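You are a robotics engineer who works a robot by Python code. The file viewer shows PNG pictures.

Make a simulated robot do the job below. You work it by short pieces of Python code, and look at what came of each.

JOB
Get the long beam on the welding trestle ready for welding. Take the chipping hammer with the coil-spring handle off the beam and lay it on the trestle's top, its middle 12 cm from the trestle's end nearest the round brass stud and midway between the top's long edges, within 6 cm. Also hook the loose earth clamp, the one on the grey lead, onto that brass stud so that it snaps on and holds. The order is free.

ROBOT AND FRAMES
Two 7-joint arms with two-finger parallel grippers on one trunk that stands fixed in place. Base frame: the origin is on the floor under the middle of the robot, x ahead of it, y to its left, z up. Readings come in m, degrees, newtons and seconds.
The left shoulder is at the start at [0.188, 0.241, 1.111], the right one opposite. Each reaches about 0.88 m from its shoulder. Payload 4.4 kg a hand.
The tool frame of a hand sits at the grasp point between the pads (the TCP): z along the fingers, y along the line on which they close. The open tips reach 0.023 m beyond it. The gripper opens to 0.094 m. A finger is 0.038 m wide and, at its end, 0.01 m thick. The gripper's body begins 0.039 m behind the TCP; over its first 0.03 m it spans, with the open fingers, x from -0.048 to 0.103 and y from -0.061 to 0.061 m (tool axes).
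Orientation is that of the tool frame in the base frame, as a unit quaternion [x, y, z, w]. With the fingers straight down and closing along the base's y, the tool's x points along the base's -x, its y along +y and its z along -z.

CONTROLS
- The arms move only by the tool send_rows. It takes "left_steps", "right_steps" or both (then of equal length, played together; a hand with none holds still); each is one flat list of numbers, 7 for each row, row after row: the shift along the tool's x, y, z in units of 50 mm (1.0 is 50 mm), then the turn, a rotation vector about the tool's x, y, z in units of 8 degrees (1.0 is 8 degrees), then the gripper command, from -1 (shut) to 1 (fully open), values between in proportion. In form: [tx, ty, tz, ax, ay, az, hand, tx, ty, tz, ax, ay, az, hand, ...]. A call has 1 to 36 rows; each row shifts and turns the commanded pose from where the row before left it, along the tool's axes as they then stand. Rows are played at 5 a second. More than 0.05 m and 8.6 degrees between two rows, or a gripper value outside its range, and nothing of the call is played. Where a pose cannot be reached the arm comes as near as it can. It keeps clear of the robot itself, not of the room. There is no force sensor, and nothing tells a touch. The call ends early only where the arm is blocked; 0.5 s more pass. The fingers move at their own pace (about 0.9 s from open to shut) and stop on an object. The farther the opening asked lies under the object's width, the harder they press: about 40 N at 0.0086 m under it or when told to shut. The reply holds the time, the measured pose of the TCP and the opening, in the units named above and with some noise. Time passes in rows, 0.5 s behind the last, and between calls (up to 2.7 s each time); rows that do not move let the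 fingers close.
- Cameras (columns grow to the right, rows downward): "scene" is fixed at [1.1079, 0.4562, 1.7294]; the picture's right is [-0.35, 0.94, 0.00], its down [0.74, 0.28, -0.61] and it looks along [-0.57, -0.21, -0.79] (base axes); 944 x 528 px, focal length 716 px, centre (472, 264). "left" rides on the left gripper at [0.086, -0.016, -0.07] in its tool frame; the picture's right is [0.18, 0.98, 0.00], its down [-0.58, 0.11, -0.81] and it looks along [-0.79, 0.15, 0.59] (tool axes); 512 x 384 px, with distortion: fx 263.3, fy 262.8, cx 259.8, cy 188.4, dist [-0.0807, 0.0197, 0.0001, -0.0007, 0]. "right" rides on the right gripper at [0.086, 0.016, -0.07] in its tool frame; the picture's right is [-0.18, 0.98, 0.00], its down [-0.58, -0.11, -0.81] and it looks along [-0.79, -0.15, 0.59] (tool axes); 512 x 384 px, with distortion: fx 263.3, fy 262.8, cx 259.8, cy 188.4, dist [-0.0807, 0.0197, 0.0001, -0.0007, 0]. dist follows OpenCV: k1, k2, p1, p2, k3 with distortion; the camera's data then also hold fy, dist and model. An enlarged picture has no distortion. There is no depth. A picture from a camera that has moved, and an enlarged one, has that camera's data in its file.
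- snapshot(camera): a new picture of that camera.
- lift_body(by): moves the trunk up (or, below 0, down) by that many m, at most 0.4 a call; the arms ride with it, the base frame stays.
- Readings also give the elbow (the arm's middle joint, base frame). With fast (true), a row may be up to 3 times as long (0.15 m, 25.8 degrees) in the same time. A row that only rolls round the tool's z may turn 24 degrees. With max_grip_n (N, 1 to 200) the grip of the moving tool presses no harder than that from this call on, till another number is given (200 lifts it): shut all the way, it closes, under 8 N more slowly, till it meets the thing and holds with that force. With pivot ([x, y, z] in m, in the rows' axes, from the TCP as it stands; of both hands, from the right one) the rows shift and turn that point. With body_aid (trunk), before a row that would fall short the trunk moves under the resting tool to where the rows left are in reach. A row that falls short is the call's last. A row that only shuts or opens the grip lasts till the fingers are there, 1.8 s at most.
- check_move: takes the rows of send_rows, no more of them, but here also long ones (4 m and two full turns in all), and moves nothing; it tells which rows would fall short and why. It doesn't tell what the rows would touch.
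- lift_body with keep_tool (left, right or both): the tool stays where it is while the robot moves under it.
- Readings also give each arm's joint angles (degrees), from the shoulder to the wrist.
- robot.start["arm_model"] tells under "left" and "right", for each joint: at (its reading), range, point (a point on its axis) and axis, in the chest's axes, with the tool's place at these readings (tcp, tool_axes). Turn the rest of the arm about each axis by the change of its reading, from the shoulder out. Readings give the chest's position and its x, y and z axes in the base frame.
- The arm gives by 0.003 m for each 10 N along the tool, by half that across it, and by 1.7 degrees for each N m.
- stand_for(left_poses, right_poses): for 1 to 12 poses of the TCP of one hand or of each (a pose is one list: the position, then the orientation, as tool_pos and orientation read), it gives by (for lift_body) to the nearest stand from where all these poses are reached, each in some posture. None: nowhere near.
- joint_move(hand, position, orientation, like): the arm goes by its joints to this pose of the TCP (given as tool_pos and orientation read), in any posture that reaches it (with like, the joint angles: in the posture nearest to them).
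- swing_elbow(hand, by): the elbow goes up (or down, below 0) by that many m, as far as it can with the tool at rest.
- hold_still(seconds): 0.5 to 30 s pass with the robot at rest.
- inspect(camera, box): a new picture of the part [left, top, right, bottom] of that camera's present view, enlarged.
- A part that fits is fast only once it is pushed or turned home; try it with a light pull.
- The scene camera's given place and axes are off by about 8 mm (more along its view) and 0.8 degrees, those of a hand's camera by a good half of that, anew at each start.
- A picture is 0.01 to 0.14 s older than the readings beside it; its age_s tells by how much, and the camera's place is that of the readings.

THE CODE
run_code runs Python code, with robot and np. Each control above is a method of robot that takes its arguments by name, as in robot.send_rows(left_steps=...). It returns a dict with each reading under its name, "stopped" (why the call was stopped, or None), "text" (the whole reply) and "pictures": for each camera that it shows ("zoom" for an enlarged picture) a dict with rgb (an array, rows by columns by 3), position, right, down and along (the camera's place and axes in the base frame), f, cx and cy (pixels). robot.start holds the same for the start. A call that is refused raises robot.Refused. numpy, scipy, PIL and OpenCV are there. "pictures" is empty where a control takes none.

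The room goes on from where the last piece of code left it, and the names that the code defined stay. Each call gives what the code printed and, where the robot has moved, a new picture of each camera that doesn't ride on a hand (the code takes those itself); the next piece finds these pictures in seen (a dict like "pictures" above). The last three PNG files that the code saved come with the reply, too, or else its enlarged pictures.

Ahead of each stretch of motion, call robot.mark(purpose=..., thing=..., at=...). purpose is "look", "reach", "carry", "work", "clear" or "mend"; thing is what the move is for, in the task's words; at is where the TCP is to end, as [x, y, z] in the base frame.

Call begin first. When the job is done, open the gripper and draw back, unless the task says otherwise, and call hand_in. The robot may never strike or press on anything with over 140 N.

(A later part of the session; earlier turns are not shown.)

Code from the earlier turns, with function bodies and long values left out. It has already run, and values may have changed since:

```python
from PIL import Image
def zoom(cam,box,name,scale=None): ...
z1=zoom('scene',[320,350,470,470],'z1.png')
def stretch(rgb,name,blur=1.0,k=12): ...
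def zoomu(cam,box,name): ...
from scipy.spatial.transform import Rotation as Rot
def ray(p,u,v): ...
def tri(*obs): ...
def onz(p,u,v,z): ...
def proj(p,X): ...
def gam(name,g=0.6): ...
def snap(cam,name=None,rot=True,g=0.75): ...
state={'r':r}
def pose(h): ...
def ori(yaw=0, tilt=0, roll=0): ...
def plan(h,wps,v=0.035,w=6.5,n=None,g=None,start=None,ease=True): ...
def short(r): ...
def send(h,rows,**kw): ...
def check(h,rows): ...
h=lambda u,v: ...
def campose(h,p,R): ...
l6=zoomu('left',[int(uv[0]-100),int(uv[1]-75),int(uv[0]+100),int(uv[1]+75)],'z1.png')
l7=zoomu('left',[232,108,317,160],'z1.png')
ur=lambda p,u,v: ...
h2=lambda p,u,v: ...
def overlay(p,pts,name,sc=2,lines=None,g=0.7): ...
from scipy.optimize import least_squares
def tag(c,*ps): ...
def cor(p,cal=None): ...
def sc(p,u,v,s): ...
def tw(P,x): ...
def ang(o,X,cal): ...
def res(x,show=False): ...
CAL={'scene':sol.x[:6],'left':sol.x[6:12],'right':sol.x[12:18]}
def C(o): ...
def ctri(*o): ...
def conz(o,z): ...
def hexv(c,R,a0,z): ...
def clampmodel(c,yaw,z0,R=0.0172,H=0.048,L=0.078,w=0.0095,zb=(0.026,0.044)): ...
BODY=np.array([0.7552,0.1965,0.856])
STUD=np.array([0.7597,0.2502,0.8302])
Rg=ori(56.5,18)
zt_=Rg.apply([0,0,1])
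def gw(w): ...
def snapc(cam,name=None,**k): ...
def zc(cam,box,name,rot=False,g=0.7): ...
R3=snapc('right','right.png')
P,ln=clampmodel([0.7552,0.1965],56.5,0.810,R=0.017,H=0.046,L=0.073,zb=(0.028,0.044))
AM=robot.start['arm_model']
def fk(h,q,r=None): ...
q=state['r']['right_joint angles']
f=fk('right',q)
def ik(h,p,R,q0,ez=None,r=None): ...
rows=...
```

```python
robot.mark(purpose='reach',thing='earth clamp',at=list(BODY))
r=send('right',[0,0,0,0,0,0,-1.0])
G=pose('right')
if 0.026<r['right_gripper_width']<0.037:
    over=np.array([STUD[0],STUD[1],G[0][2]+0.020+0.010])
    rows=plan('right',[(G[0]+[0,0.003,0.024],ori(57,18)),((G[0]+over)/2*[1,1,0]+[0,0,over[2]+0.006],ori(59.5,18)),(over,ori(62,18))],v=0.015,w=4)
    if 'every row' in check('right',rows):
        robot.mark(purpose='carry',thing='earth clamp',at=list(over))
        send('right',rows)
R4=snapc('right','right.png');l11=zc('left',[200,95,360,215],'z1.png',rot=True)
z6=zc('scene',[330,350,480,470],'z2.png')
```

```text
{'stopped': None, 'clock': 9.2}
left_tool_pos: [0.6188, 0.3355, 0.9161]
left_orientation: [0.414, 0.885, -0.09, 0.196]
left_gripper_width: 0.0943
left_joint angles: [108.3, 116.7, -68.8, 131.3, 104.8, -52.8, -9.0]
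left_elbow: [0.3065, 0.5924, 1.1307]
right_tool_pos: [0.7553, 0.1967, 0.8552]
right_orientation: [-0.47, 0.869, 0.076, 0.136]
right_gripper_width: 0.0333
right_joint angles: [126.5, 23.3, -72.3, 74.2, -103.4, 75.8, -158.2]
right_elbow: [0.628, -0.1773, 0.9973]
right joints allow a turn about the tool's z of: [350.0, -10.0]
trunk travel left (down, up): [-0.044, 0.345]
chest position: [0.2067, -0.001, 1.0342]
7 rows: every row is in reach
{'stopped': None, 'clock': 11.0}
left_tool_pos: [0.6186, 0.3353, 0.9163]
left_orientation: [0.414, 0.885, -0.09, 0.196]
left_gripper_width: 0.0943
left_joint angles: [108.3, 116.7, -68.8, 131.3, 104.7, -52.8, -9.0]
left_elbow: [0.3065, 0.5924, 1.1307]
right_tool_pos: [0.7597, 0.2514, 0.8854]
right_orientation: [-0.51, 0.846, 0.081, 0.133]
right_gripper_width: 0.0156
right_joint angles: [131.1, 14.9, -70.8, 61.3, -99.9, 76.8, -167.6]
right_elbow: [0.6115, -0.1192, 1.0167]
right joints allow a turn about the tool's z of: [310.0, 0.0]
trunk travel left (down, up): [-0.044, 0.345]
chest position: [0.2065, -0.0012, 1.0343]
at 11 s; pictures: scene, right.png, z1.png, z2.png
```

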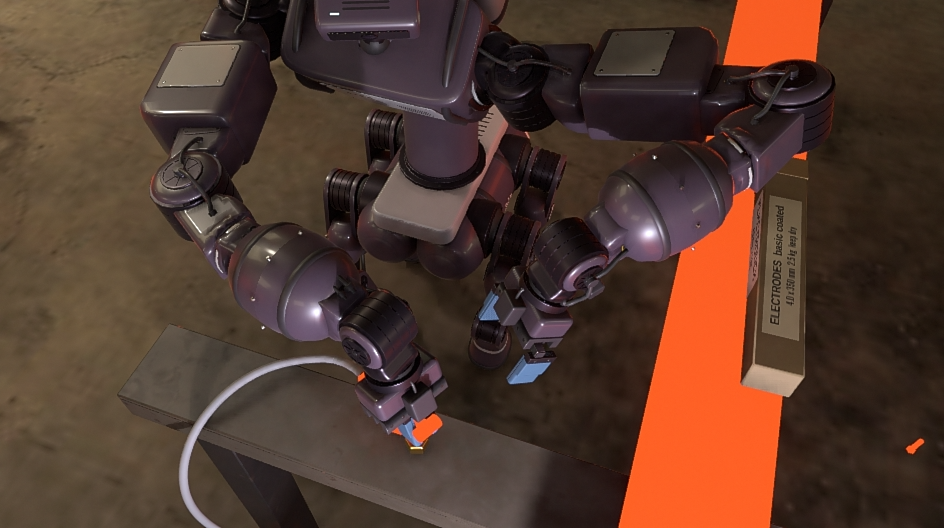

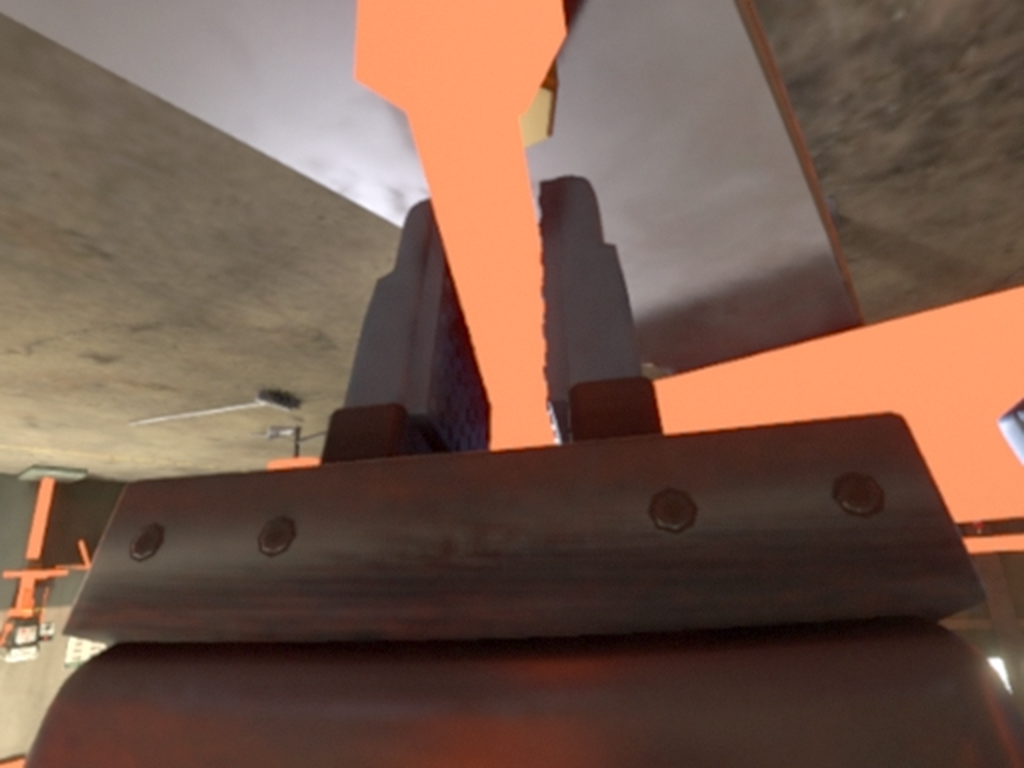

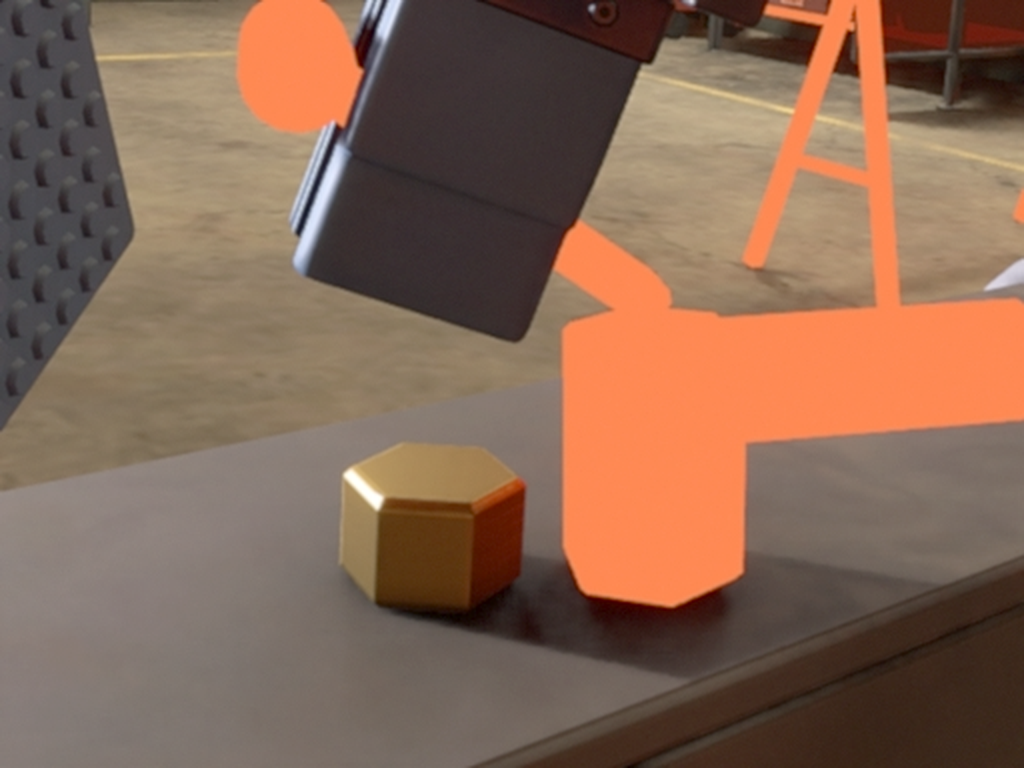

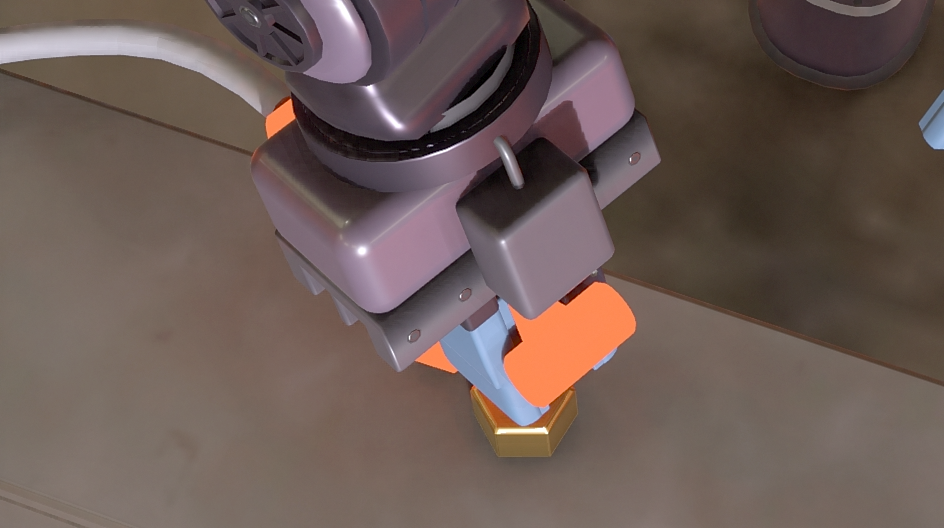

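```python
l12=zc('left',[165,95,345,230],'z1.png',rot=True)
r8=zc('right',[140,0,340,150],'z2.png')
z7=zc('scene',[100,300,520,528],'z3.png')
```

```text
at 11 s; pictures: z1.png, z2.png, z3.png
```

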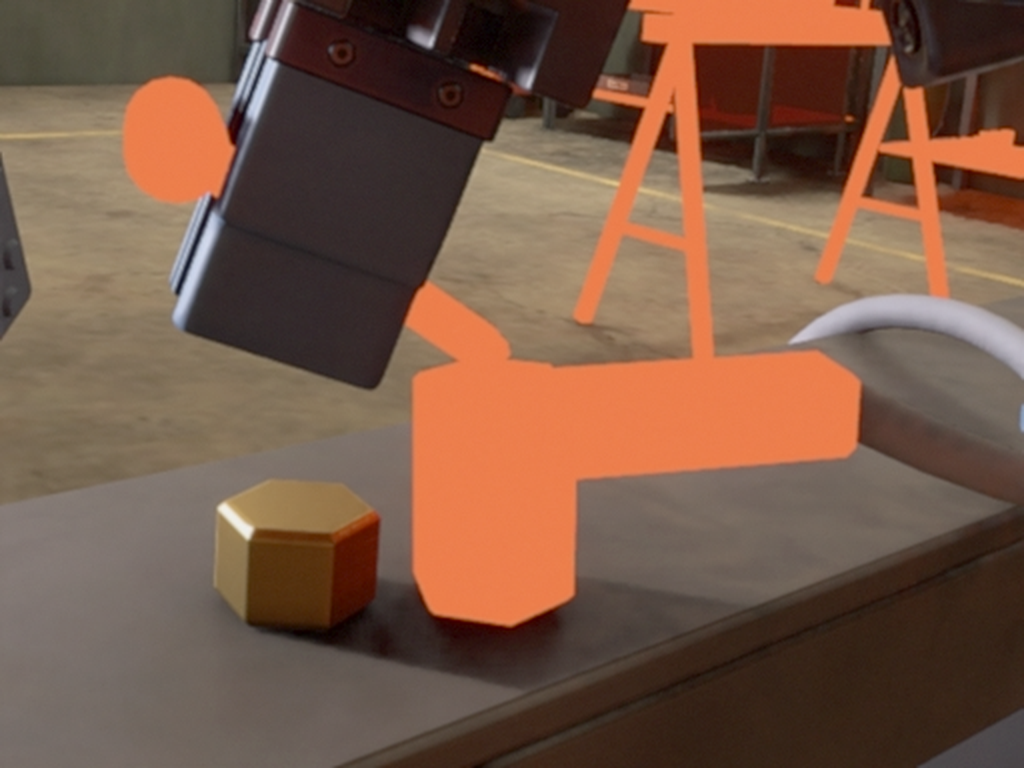

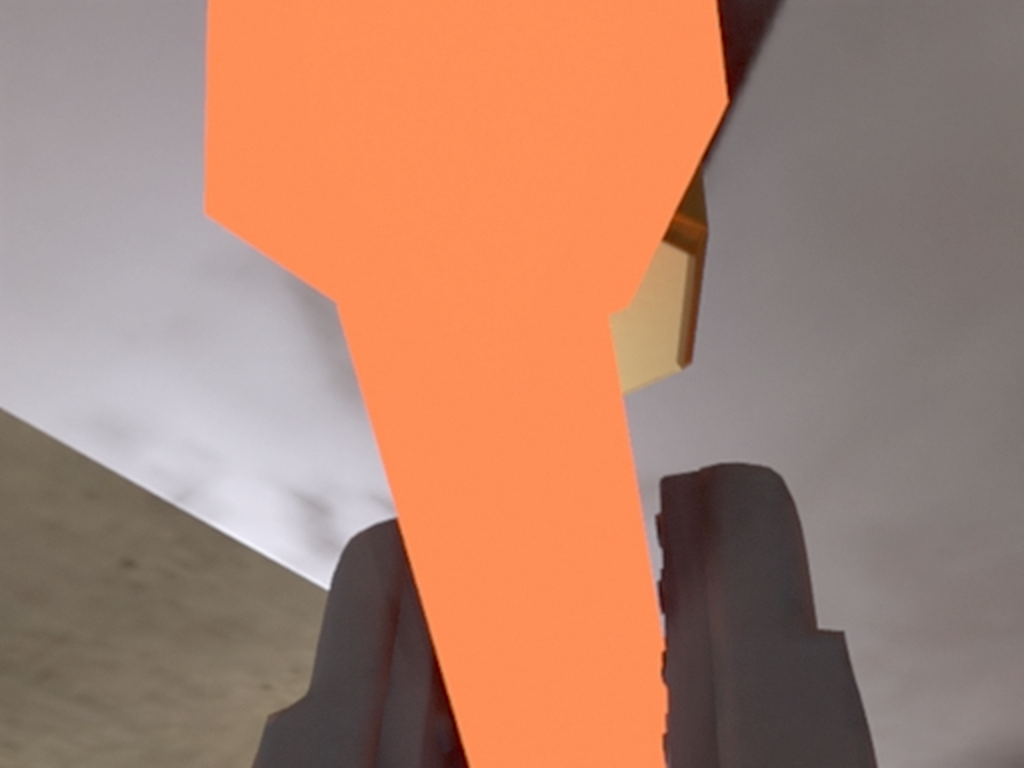

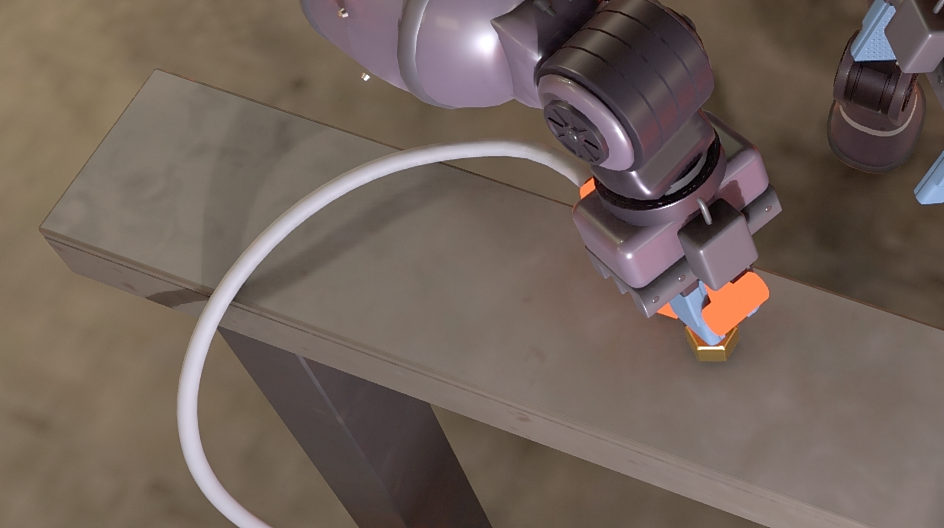

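```python
def hv(a,z,R=0.017): return np.array([R*np.cos(np.radians(a)),R*np.sin(np.radians(a)),z])
Tloc=np.array([0.0609,0.0,0.0945])
def fitclamp(obs,x0):
    def e(x):
        R=Rot.from_euler('ZYX',x[3:],degrees=True);o=[]
        for ob,l,s in obs:
            er,D=ang(ob,x[:3]+R.apply(l),CAL);o+=list(er/s)
        return o
    s=least_squares(e,x0,x_scale=[.001]*3+[1]*3)
    print(s.x,np.round(np.linalg.norm(np.reshape(s.fun,(-1,3)),axis=1),1));return s.x
obs=[(ur(l12,413,572),hv(-30,.002),.001),(ur(l12,431,611),hv(30,.002),.001),(ur(l12,513,622),hv(90,.002),.001),(ur(l12,575,594),hv(150,.002),.001),
     (ur(l12,174,140),Tloc,.001),((z6,570,343),Tloc,.001),(h2(r8,205,213),hv(-90,.0435),.001),(h2(r8,728,101),hv(90,.0435),.001),
     (ur(l12,857,455),[-.073,.009,.028],.001),(ur(l12,820,351),[-.073,-.009,.044],.001)]
xc=fitclamp(obs,[.755,.21,.81,60,0,0])
# same fit on the first pictures, as a check
obs0=[(ur(l7,598,352),hv(-30,.002),.001),(ur(l7,618,420),hv(30,.002),.001),(ur(l7,778,458),hv(90,.002),.001),(ur(l7,911,418),hv(150,.002),.001),
     (h2(l6,764,595),Tloc,.001),((z1,506,362),Tloc,.001),(h2(l6,210,286),[-.073,.009,.028],.001),(h2(l6,233,374),[-.073,-.009,.044],.001)]
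xc0=fitclamp(obs0,[.755,.21,.81,60,0,0])
```

```text
[ 0.7395  0.2156  0.813  62.2041  3.7382 -0.0496] [0.3 0.2 0.5 0.6 1.1 0.4 1.2 0.1 0.3 0.4]
[ 0.7543  0.1969  0.8106 57.2835  0.3374 -0.285 ] [0.4 0.2 0.4 0.3 0.4 0.1 0.5 0.4]
at 11 s; pictures: none, as the robot has not moved
```

```python
p,R=pose('right')
tgt=p+[0,0,0.012]
rows=plan('right',[(tgt,R)],n=3)
robot.mark(purpose='mend',thing='earth clamp',at=list(tgt))
send('right',rows);print('target',tgt)
l13=zc('left',[165,95,345,230],'z1.png',rot=True)
R5=snapc('right','right.png')
```

```text
{'stopped': None, 'clock': 12.4}
left_tool_pos: [0.6189, 0.3353, 0.9164]
left_orientation: [0.414, 0.885, -0.09, 0.196]
left_gripper_width: 0.0943
left_joint angles: [108.4, 116.7, -68.7, 131.3, 104.8, -52.9, -9.0]
left_elbow: [0.3065, 0.5924, 1.1307]
right_tool_pos: [0.7586, 0.2508, 0.8978]
right_orientation: [-0.51, 0.846, 0.081, 0.136]
right_gripper_width: 0.0156
right_joint angles: [132.1, 15.4, -70.4, 61.8, -99.5, 77.4, -167.3]
right_elbow: [0.6139, -0.119, 1.0225]
right joints allow a turn about the tool's z of: [300.0, 0.0]
trunk travel left (down, up): [-0.044, 0.345]
chest position: [0.207, -0.001, 1.0341]
target [0.7597 0.2514 0.8974]
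at 12 s; pictures: scene, z1.png, right.png
```

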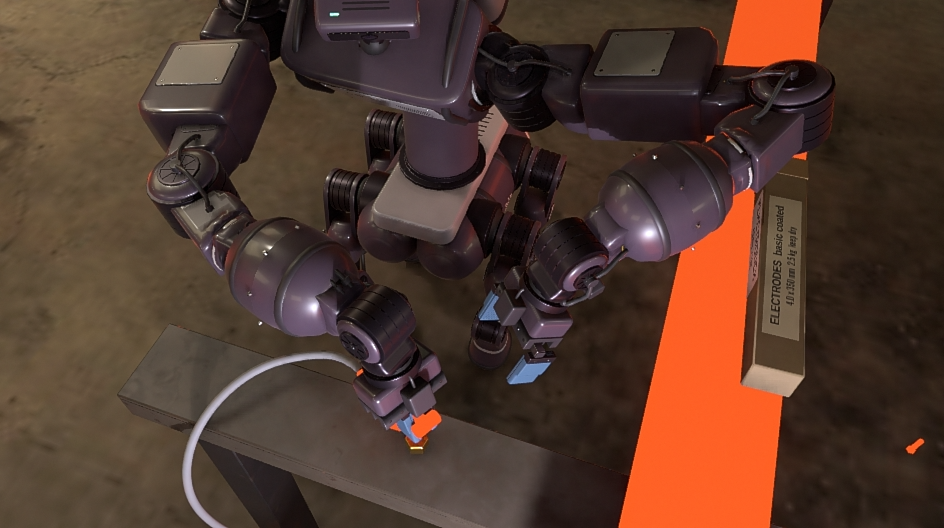

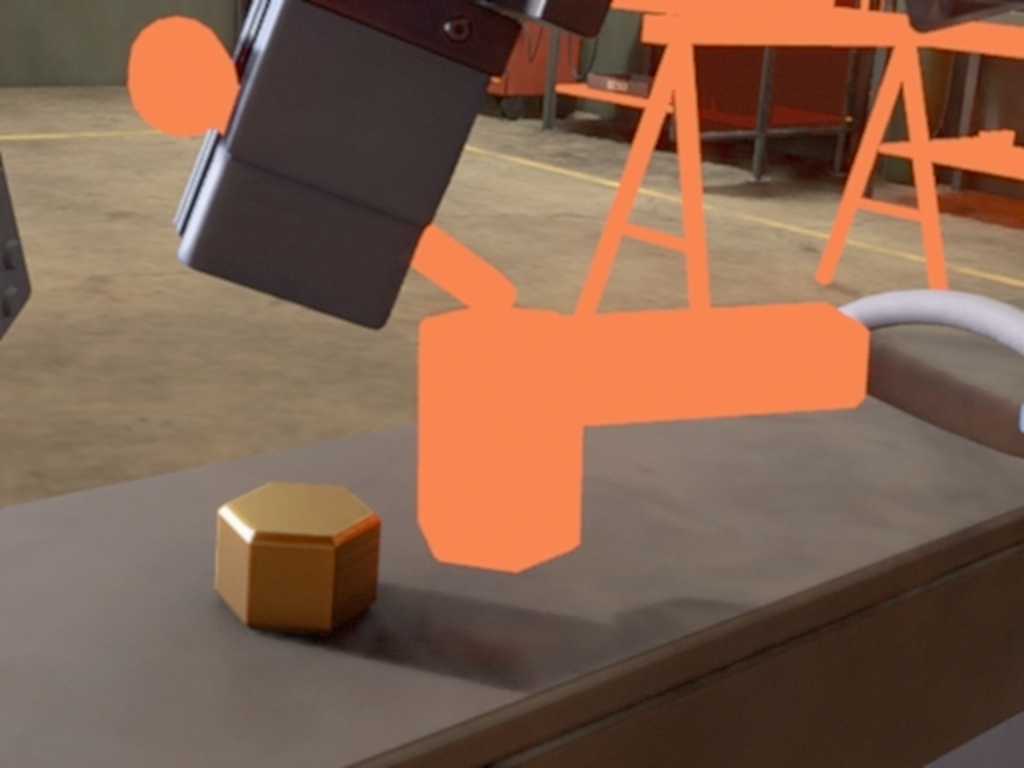

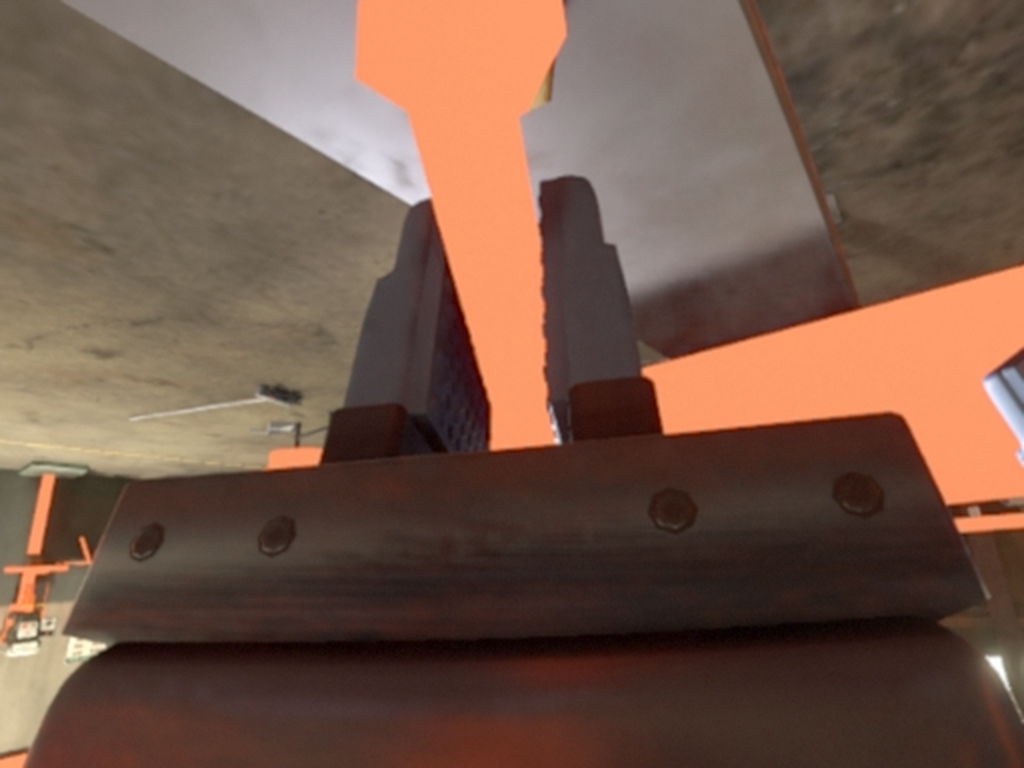

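```python
r9=zc('right',[140,0,340,150],'z2.png');z8=zc('scene',[330,350,480,470],'z3.png')
obs=[(ur(l13,419,521),hv(-30,.002),.001),(ur(l13,435,558),hv(30,.002),.001),(ur(l13,517,569),hv(90,.002),.001),(ur(l13,580,541),hv(150,.002),.001),
     (ur(l13,180,76),Tloc,.001),(h2(R5,356,76),hv(-90,.0435),.001),(h2(R5,566,34),hv(90,.0435),.001),
     (ur(l13,863,405),[-.073,.009,.028],.001),(ur(l13,829,303),[-.073,-.009,.044],.001)]
xc=fitclamp(obs,[.74,.21,.82,60,0,0])
p,R=pose('right');Rc=Rot.from_euler('ZYX',xc[3:],degrees=True)
inh_p=R.inv().apply(xc[:3]-p);inh_R=R.inv()*Rc;print(inh_p)
print('stud now',conz(ur(l13,298,510),0.8302),conz((z8,524,402),0.8302))
def hand_for(c,yaw):
    Rh=Rot.from_euler('z',yaw,degrees=True)*inh_R.inv();return np.array(c)-Rh.apply(inh_p),Rh
for yaw in(62,60,58):
    wps=[hand_for([xc[0]+.002,xc[1]+.003,0.839],61),hand_for([STUD[0],STUD[1],0.839],yaw),hand_for([STUD[0],STUD[1],0.805],yaw)]
    print(yaw,wps[1][0]);check('right',plan('right',wps,v=0.012,w=3))
```

```text
[ 0.7404  0.2152  0.8243 63.1334  3.214  -2.1731] [0.4 0.1 0.9 0.9 0.5 1.8 0.4 0.2 0.2]
[ 0.061  -0.0004  0.0573]
stud now [0.7625 0.2486 0.8302] [0.7638 0.2527 0.8302]
62 [0.7792 0.2804 0.9145]
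9 rows: every row is in reach
60 [0.7802 0.2797 0.9145]
9 rows: every row is in reach
58 [0.7812 0.279  0.9145]
9 rows: every row is in reach
at 12 s; pictures: scene, z2.png, z3.png
```

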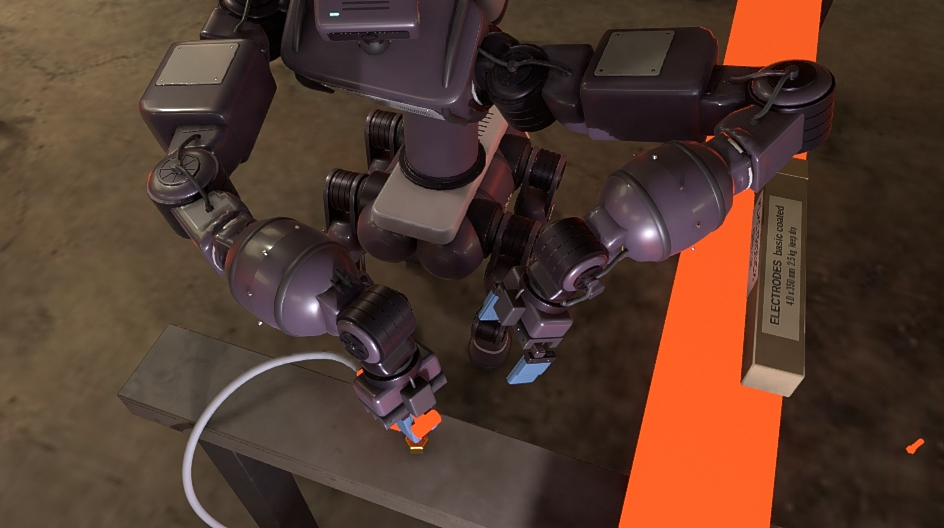

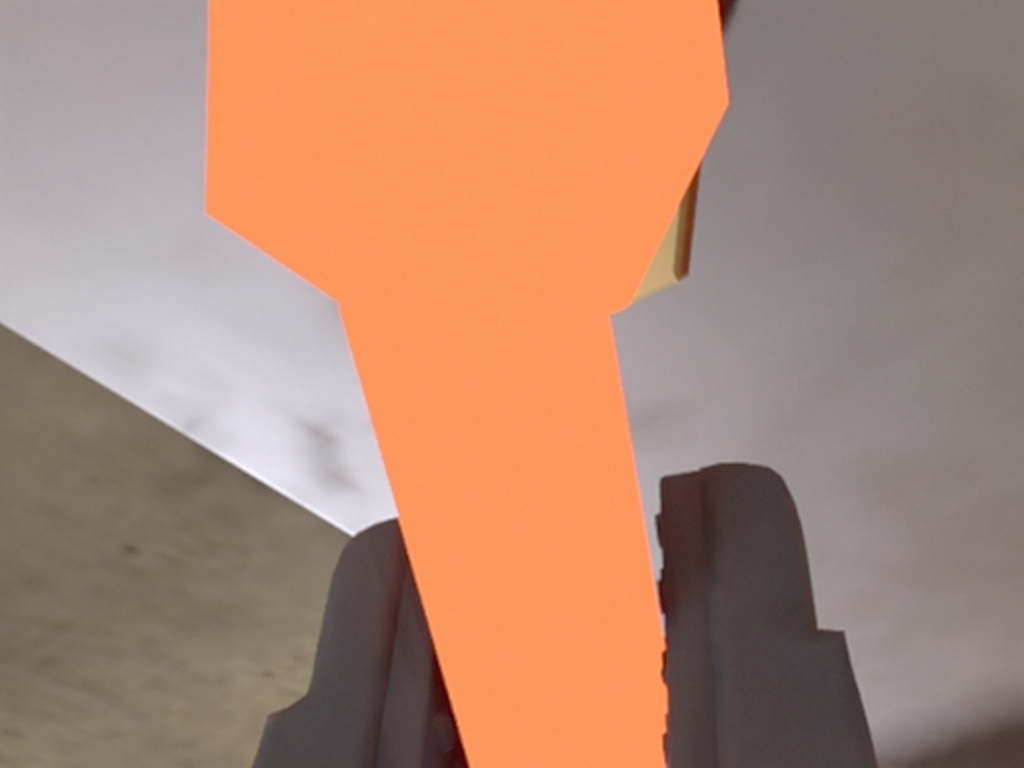

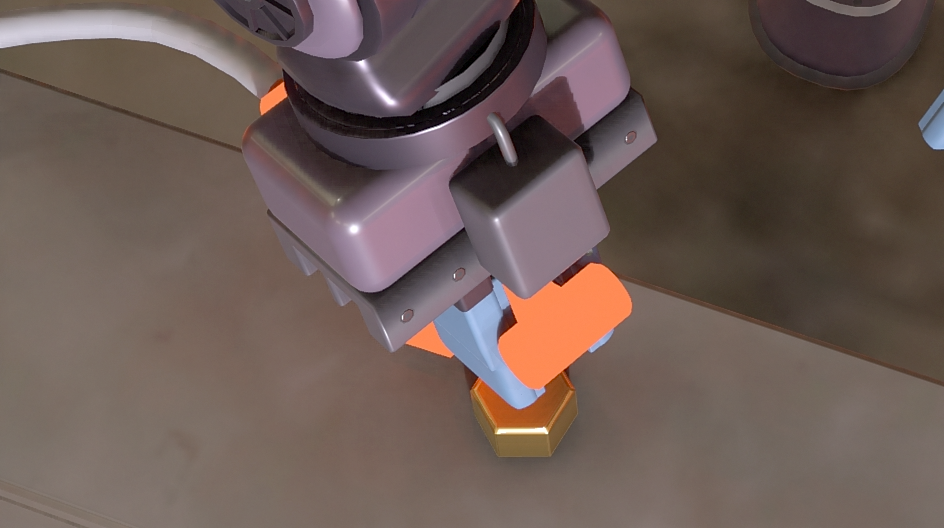

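```python
Rc=Rot.from_euler('ZYX',[62.1,3.3,0],degrees=True)
def fitpos(obs,Rc,x0):
    def e(x):
        o=[]
        for ob,l,s in obs: o+=list(ang(ob,x+Rc.apply(l),CAL)[0]/s)
        return o
    s=least_squares(e,x0,x_scale=.001);print(s.x,np.round(np.linalg.norm(np.reshape(s.fun,(-1,3)),axis=1),1));return s.x
cpos=fitpos(obs,Rc,xc[:3])
inh_p=R.inv().apply(cpos-p);inh_R=R.inv()*Rc;print(inh_p)
wps=[hand_for([cpos[0]+.002,cpos[1]+.003,0.838],62),hand_for([STUD[0],STUD[1],0.8385],62)]
rows=plan('right',wps,v=0.011,w=3)
if 'every row' in check('right',rows):
    robot.mark(purpose='carry',thing='earth clamp',at=list(wps[-1][0]))
    send('right',rows);print(wps[-1][0])
l14=zc('left',[200,95,360,215],'z1.png',rot=True)
R6=snapc('right','right.png');z9=zc('scene',[350,370,480,470],'z3.png')
```

```text
[0.7393 0.2159 0.8244] [0.4 0.1 0.8 1.2 1.1 1.8 0.7 0.6 0.6]
[0.0608 0.0009 0.0572]
6 rows: every row is in reach
{'stopped': None, 'clock': 14.7}
left_tool_pos: [0.6188, 0.3355, 0.9164]
left_orientation: [0.414, 0.885, -0.09, 0.196]
left_gripper_width: 0.0943
left_joint angles: [108.7, 117.1, -68.3, 131.5, 105.1, -53.1, -9.0]
left_elbow: [0.3062, 0.5964, 1.1313]
right_tool_pos: [0.7783, 0.2821, 0.9132]
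right_orientation: [-0.504, 0.843, 0.096, 0.16]
right_gripper_width: 0.0156
right_joint angles: [141.2, 11.7, -83.0, 51.3, -85.0, 67.4, -171.5]
right_elbow: [0.5999, -0.0834, 1.0688]
right joints allow a turn about the tool's z of: [350.0, 0.0]
trunk travel left (down, up): [-0.044, 0.345]
chest position: [0.208, 0.0003, 1.0322]
[0.777  0.2813 0.914 ]
at 15 s; pictures: scene, z1.png, right.png, z3.png
```

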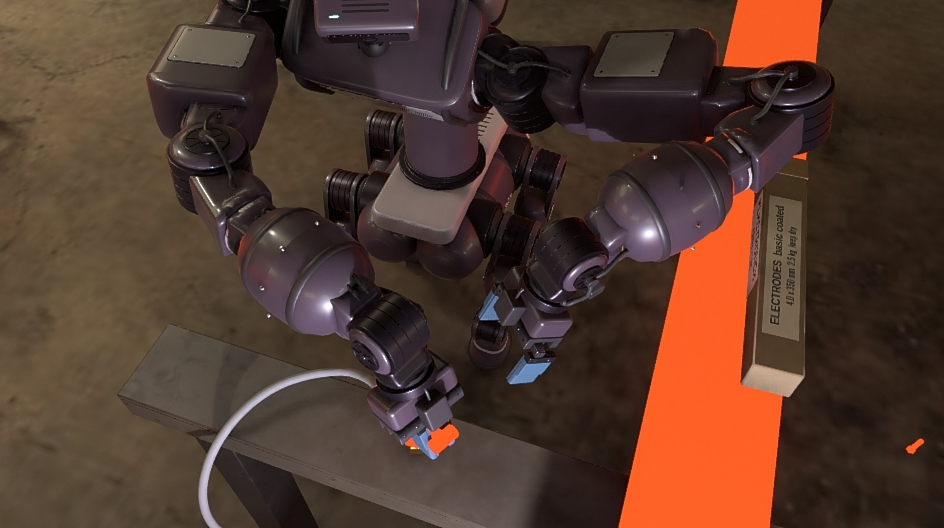

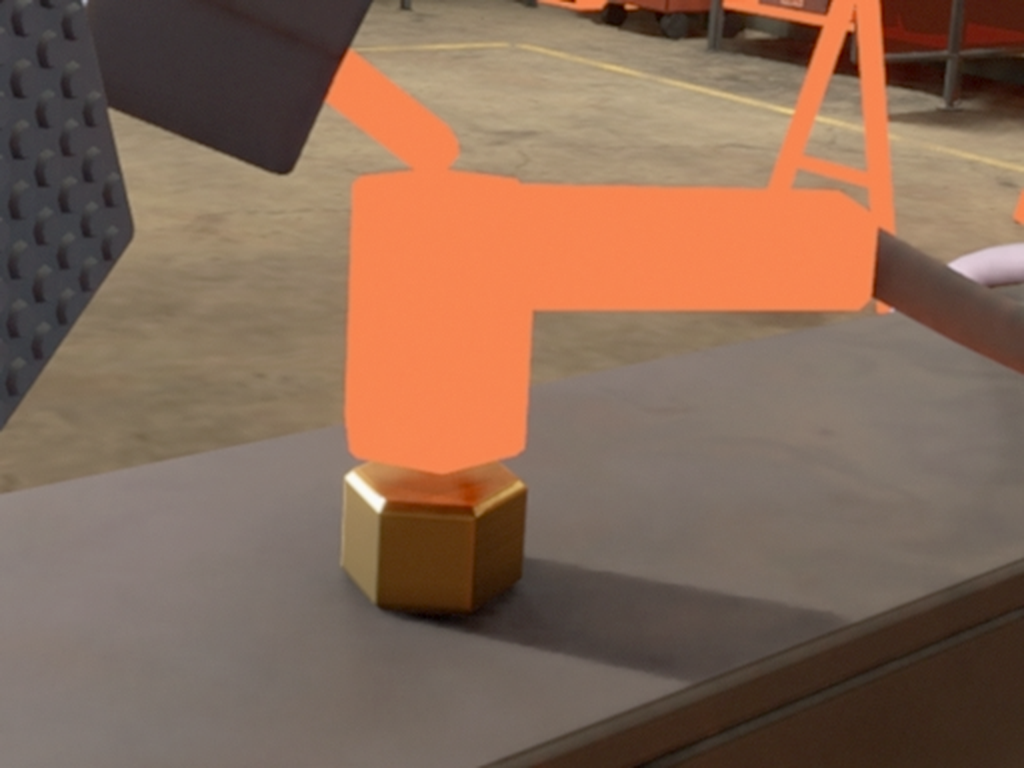

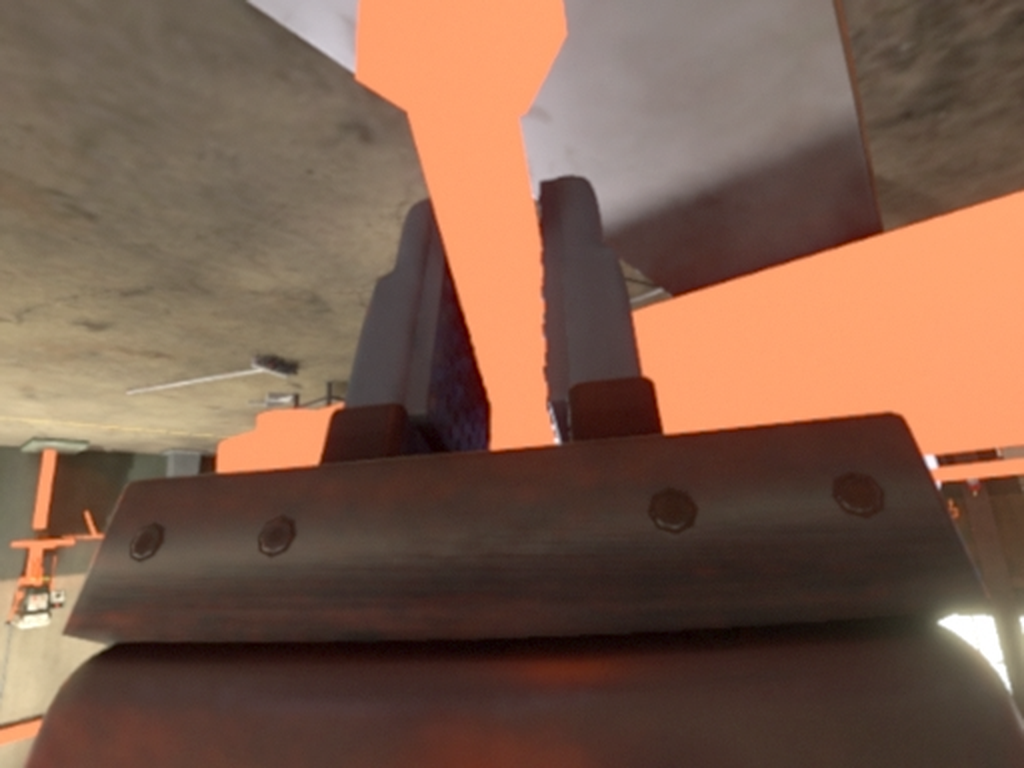

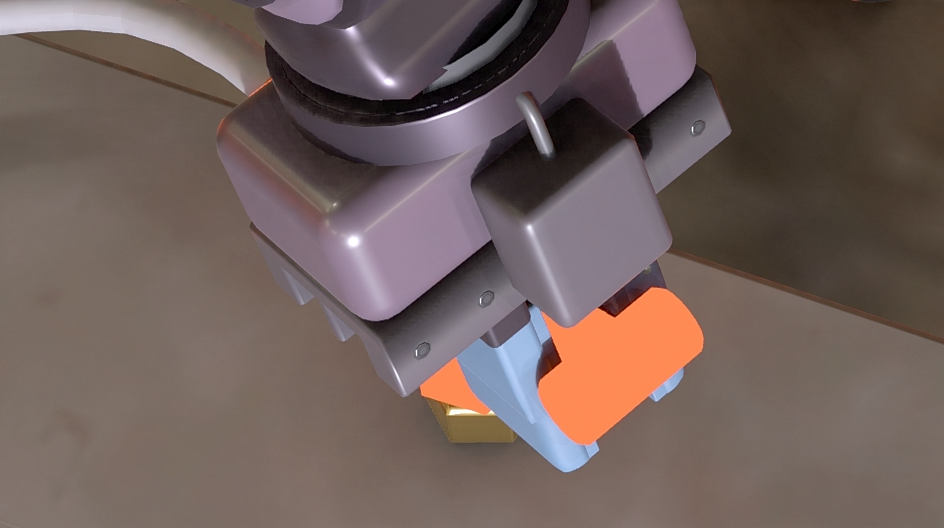

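```python
p,R=pose('right');Rc=R*inh_R;print('by hand',p+R.apply(inh_p),Rc.as_euler('ZYX',degrees=True))
obs=[(ur(l14,349,452),hv(30,.002),.001),(ur(l14,443,468),hv(90,.002),.001),(ur(l14,526,448),hv(150,.002),.001),
     ((z9,420,393),hv(-90+60,.002)*[1,1,1],.001),((z9,621,366),Tloc,.001),
     (ur(l14,868,306),[-.073,.009,.028],.001),(ur(l14,840,190),[-.073,-.009,.044],.001)]
obs[3]=((z9,420,393),hv(-30,.002),.001)
cpos=fitpos(obs,Rc,STUD)
print('stud L',[conz(ur(l14,*uv),0.812)[:2] for uv in [(341,566),(377,603),(472,610),(521,576)]])
print('stud S',[conz((z9,*uv),0.812)[:2] for uv in [(450,442),(513,442)]])
print(hexv(STUD,0.016,-9.6,0.812)[:,:2])
P=np.r_[[cpos+Rc.apply(hv(30+60*i,.002)) for i in range(6)],hexv(STUD,0.016,-9.6,0.828),hexv(STUD,0.016,-9.6,0.812)]
ln=[(6*k+i,6*k+(i+1)%6) for i in range(6) for k in range(3)]
overlay(cor(l14),P,'z1.png',2,ln);overlay(cor(z9),P,'z2.png',1.3,ln);
```

```text
by hand [0.7607 0.2512 0.8376] [61.7083 -0.0057  0.1313]
[0.7637 0.2458 0.8366] [ 2.8  2.5  2.1 12.6  5.7  1.   1.3]
stud L [array([0.7728, 0.2603]), array([0.7576, 0.2624]), array([0.747 , 0.2503]), array([0.7529, 0.2356])]
stud S [array([0.7758, 0.2477]), array([0.7704, 0.2627])]
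[[0.7755 0.2475]
 [0.7699 0.2625]
 [0.7541 0.2652]
 [0.7439 0.2529]
 [0.7495 0.2379]
 [0.7653 0.2352]]
at 15 s; pictures: z1.png, z2.png
```

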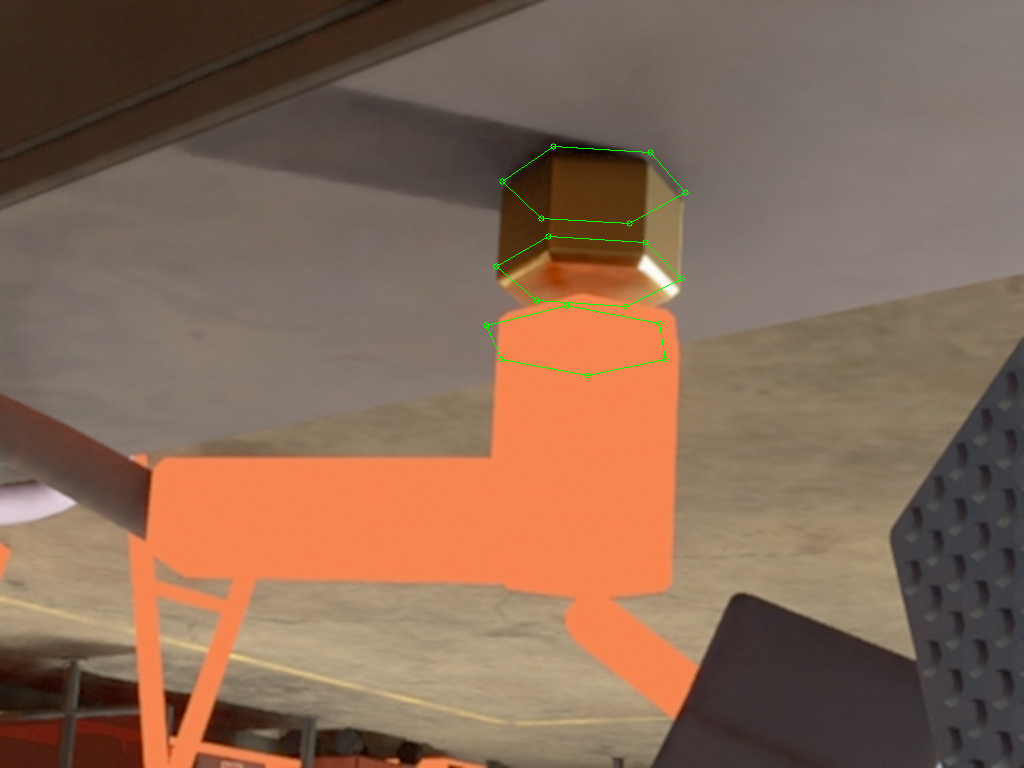

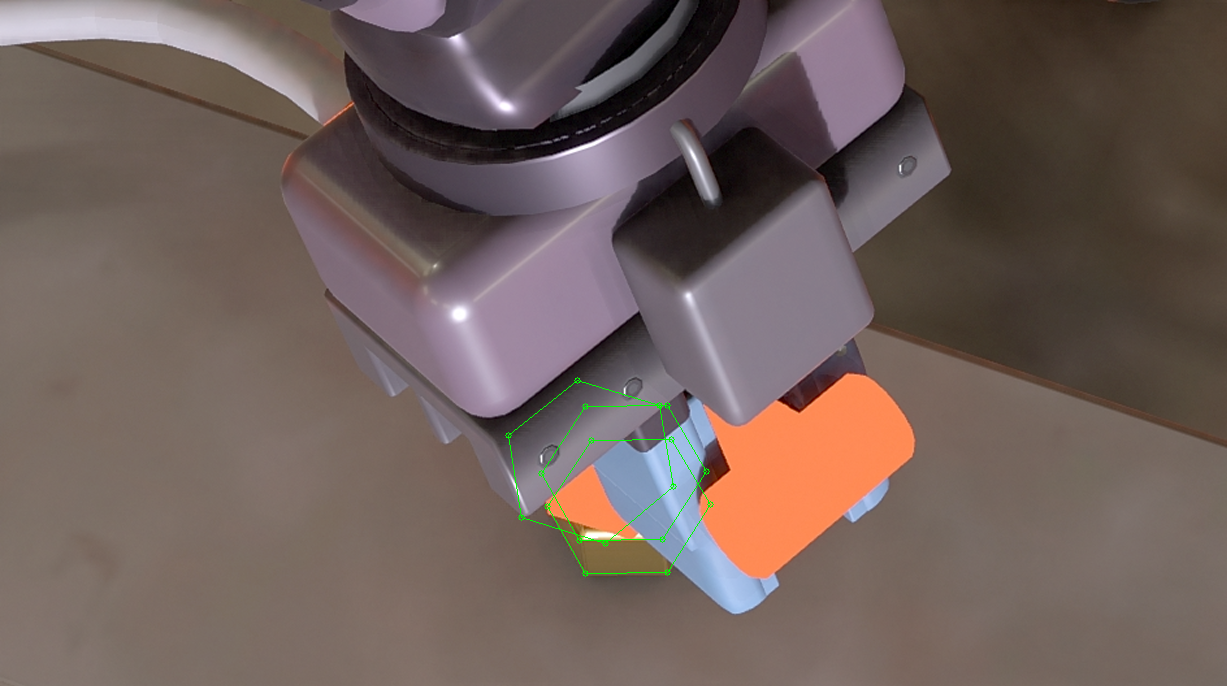

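```python
obs[3]=((z9,420,393),hv(-90,.002),.001)
cpos=fitpos(obs,Rc,STUD)
p,R=pose('right')
d=np.array([STUD[0]-0.7607,STUD[1]-0.2512,0.8255-0.8376])
rows=plan('right',[(p+d*[1,1,0.3],R),(p+d,R)],n=4)
if 'every row' in check('right',rows) and np.linalg.norm(cpos[:2]-STUD[:2])<0.003:
    robot.mark(purpose='work',thing='earth clamp onto the brass stud',at=list(p+d))
    send('right',rows);CMD=p+d;print('cmd',CMD)
l15=zc('left',[200,95,360,215],'z1.png',rot=True)
R7=snapc('right','right.png')
```

```text
[0.7611 0.2504 0.8375] [0.4 0.1 0.1 0.5 0.4 0.3 0.5]
4 rows: every row is in reach
{'stopped': None, 'clock': 15.8}
left_tool_pos: [0.6184, 0.3342, 0.9154]
left_orientation: [0.414, 0.884, -0.091, 0.195]
left_gripper_width: 0.0943
left_joint angles: [108.6, 116.9, -68.5, 131.4, 105.0, -53.0, -9.0]
left_elbow: [0.3062, 0.5964, 1.1313]
right_tool_pos: [0.7773, 0.2812, 0.9083]
right_orientation: [-0.504, 0.843, 0.094, 0.162]
right_gripper_width: 0.0156
right_joint angles: [140.7, 11.9, -83.4, 52.1, -85.6, 66.7, -170.9]
right_elbow: [0.6042, -0.0837, 1.0656]
right joints allow a turn about the tool's z of: [340.0, 0.0]
trunk travel left (down, up): [-0.044, 0.345]
chest position: [0.2074, 0.002, 1.0328]
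cmd [0.7773 0.2811 0.9011]
at 16 s; pictures: scene, z1.png, right.png
```

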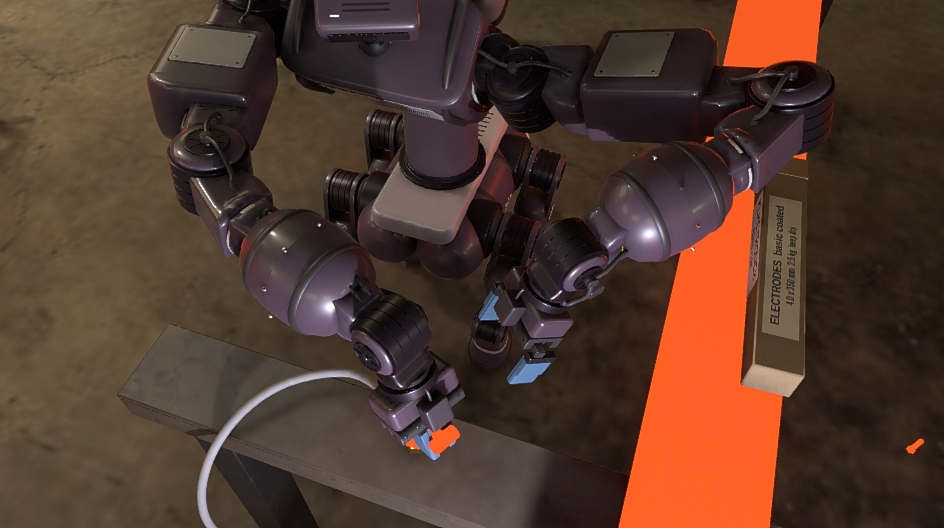

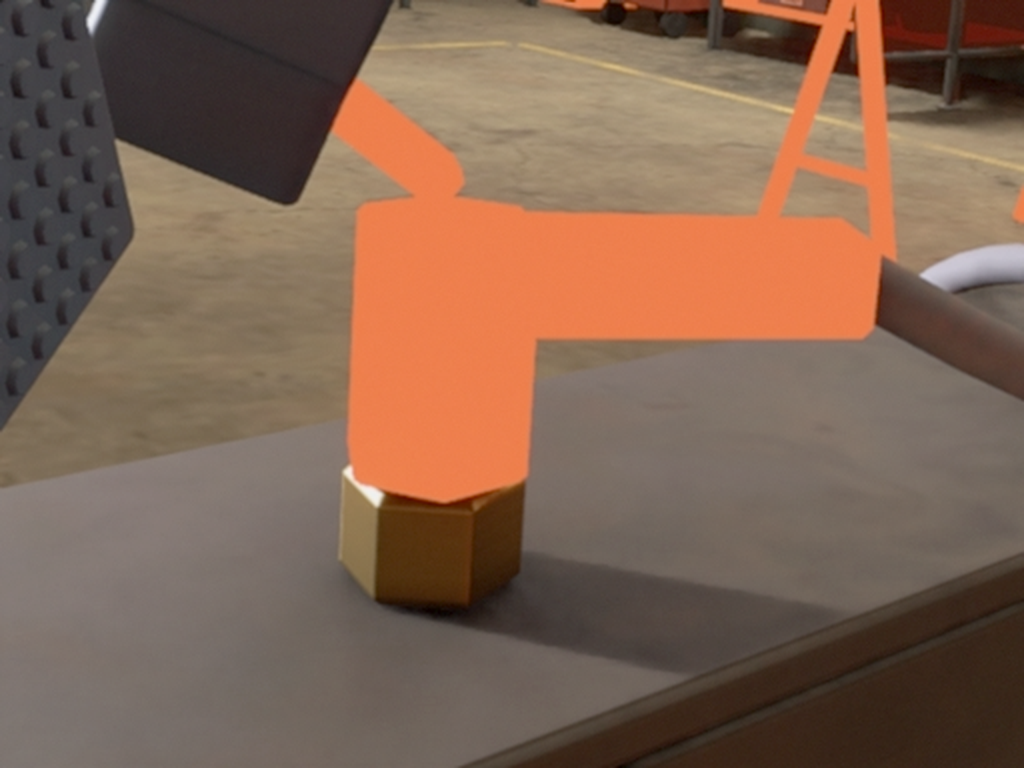

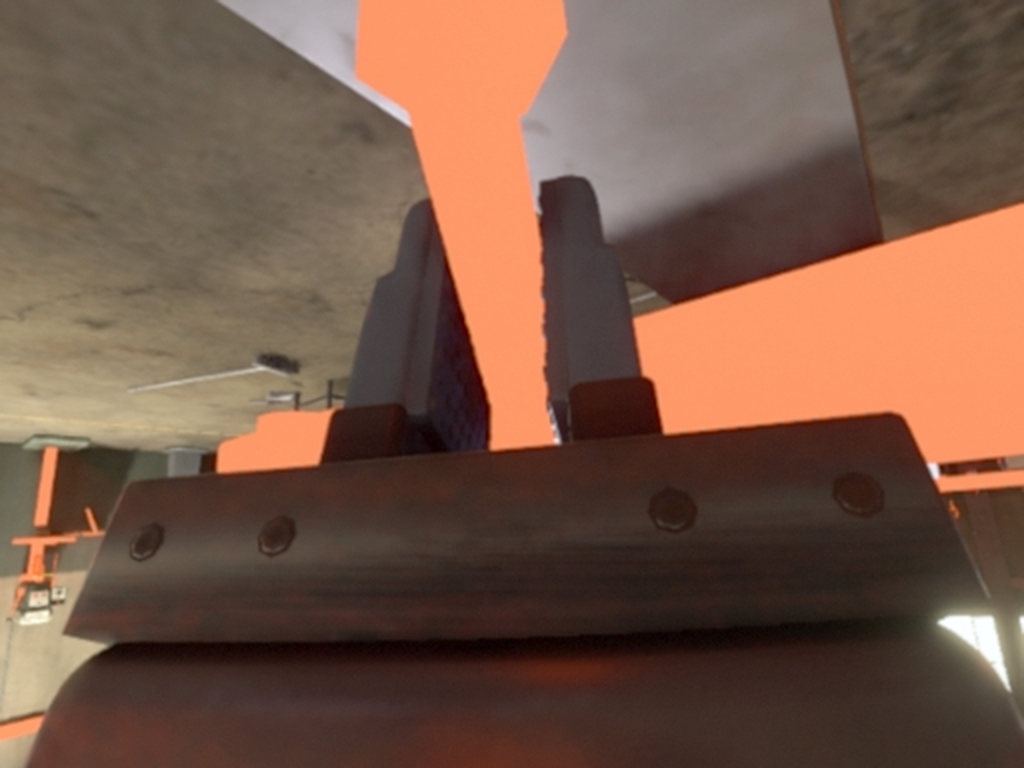

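```python
def shift(h,d,n=2,g=None):
    p,R=pose(h);return plan(h,[(p+np.array(d),R)],n=n,g=g)
rows=shift('right',[0,0,-0.006],n=3)
robot.mark(purpose='work',thing='earth clamp onto the brass stud',at=list(CMD+[0,0,-0.006]))
send('right',rows);CMD=CMD+[0,0,-0.006];print('cmd',CMD)
l16=zc('left',[200,95,360,215],'z1.png',rot=True)
R8=snapc('right','right.png')
```

```text
{'stopped': None, 'clock': 16.6}
left_tool_pos: [0.619, 0.335, 0.9165]
left_orientation: [0.414, 0.885, -0.09, 0.196]
left_gripper_width: 0.0943
left_joint angles: [108.5, 116.9, -68.5, 131.4, 105.0, -53.0, -9.0]
left_elbow: [0.3062, 0.5964, 1.1313]
right_tool_pos: [0.7773, 0.2812, 0.9083]
right_orientation: [-0.504, 0.843, 0.094, 0.162]
right_gripper_width: 0.0156
right_joint angles: [140.6, 11.8, -83.3, 51.7, -85.6, 66.7, -171.1]
right_elbow: [0.6024, -0.0842, 1.0644]
right joints allow a turn about the tool's z of: [340.0, 0.0]
trunk travel left (down, up): [-0.044, 0.345]
chest position: [0.2067, 0.0002, 1.0334]
cmd [0.7773 0.2811 0.8951]
at 17 s; pictures: scene, z1.png, right.png
```

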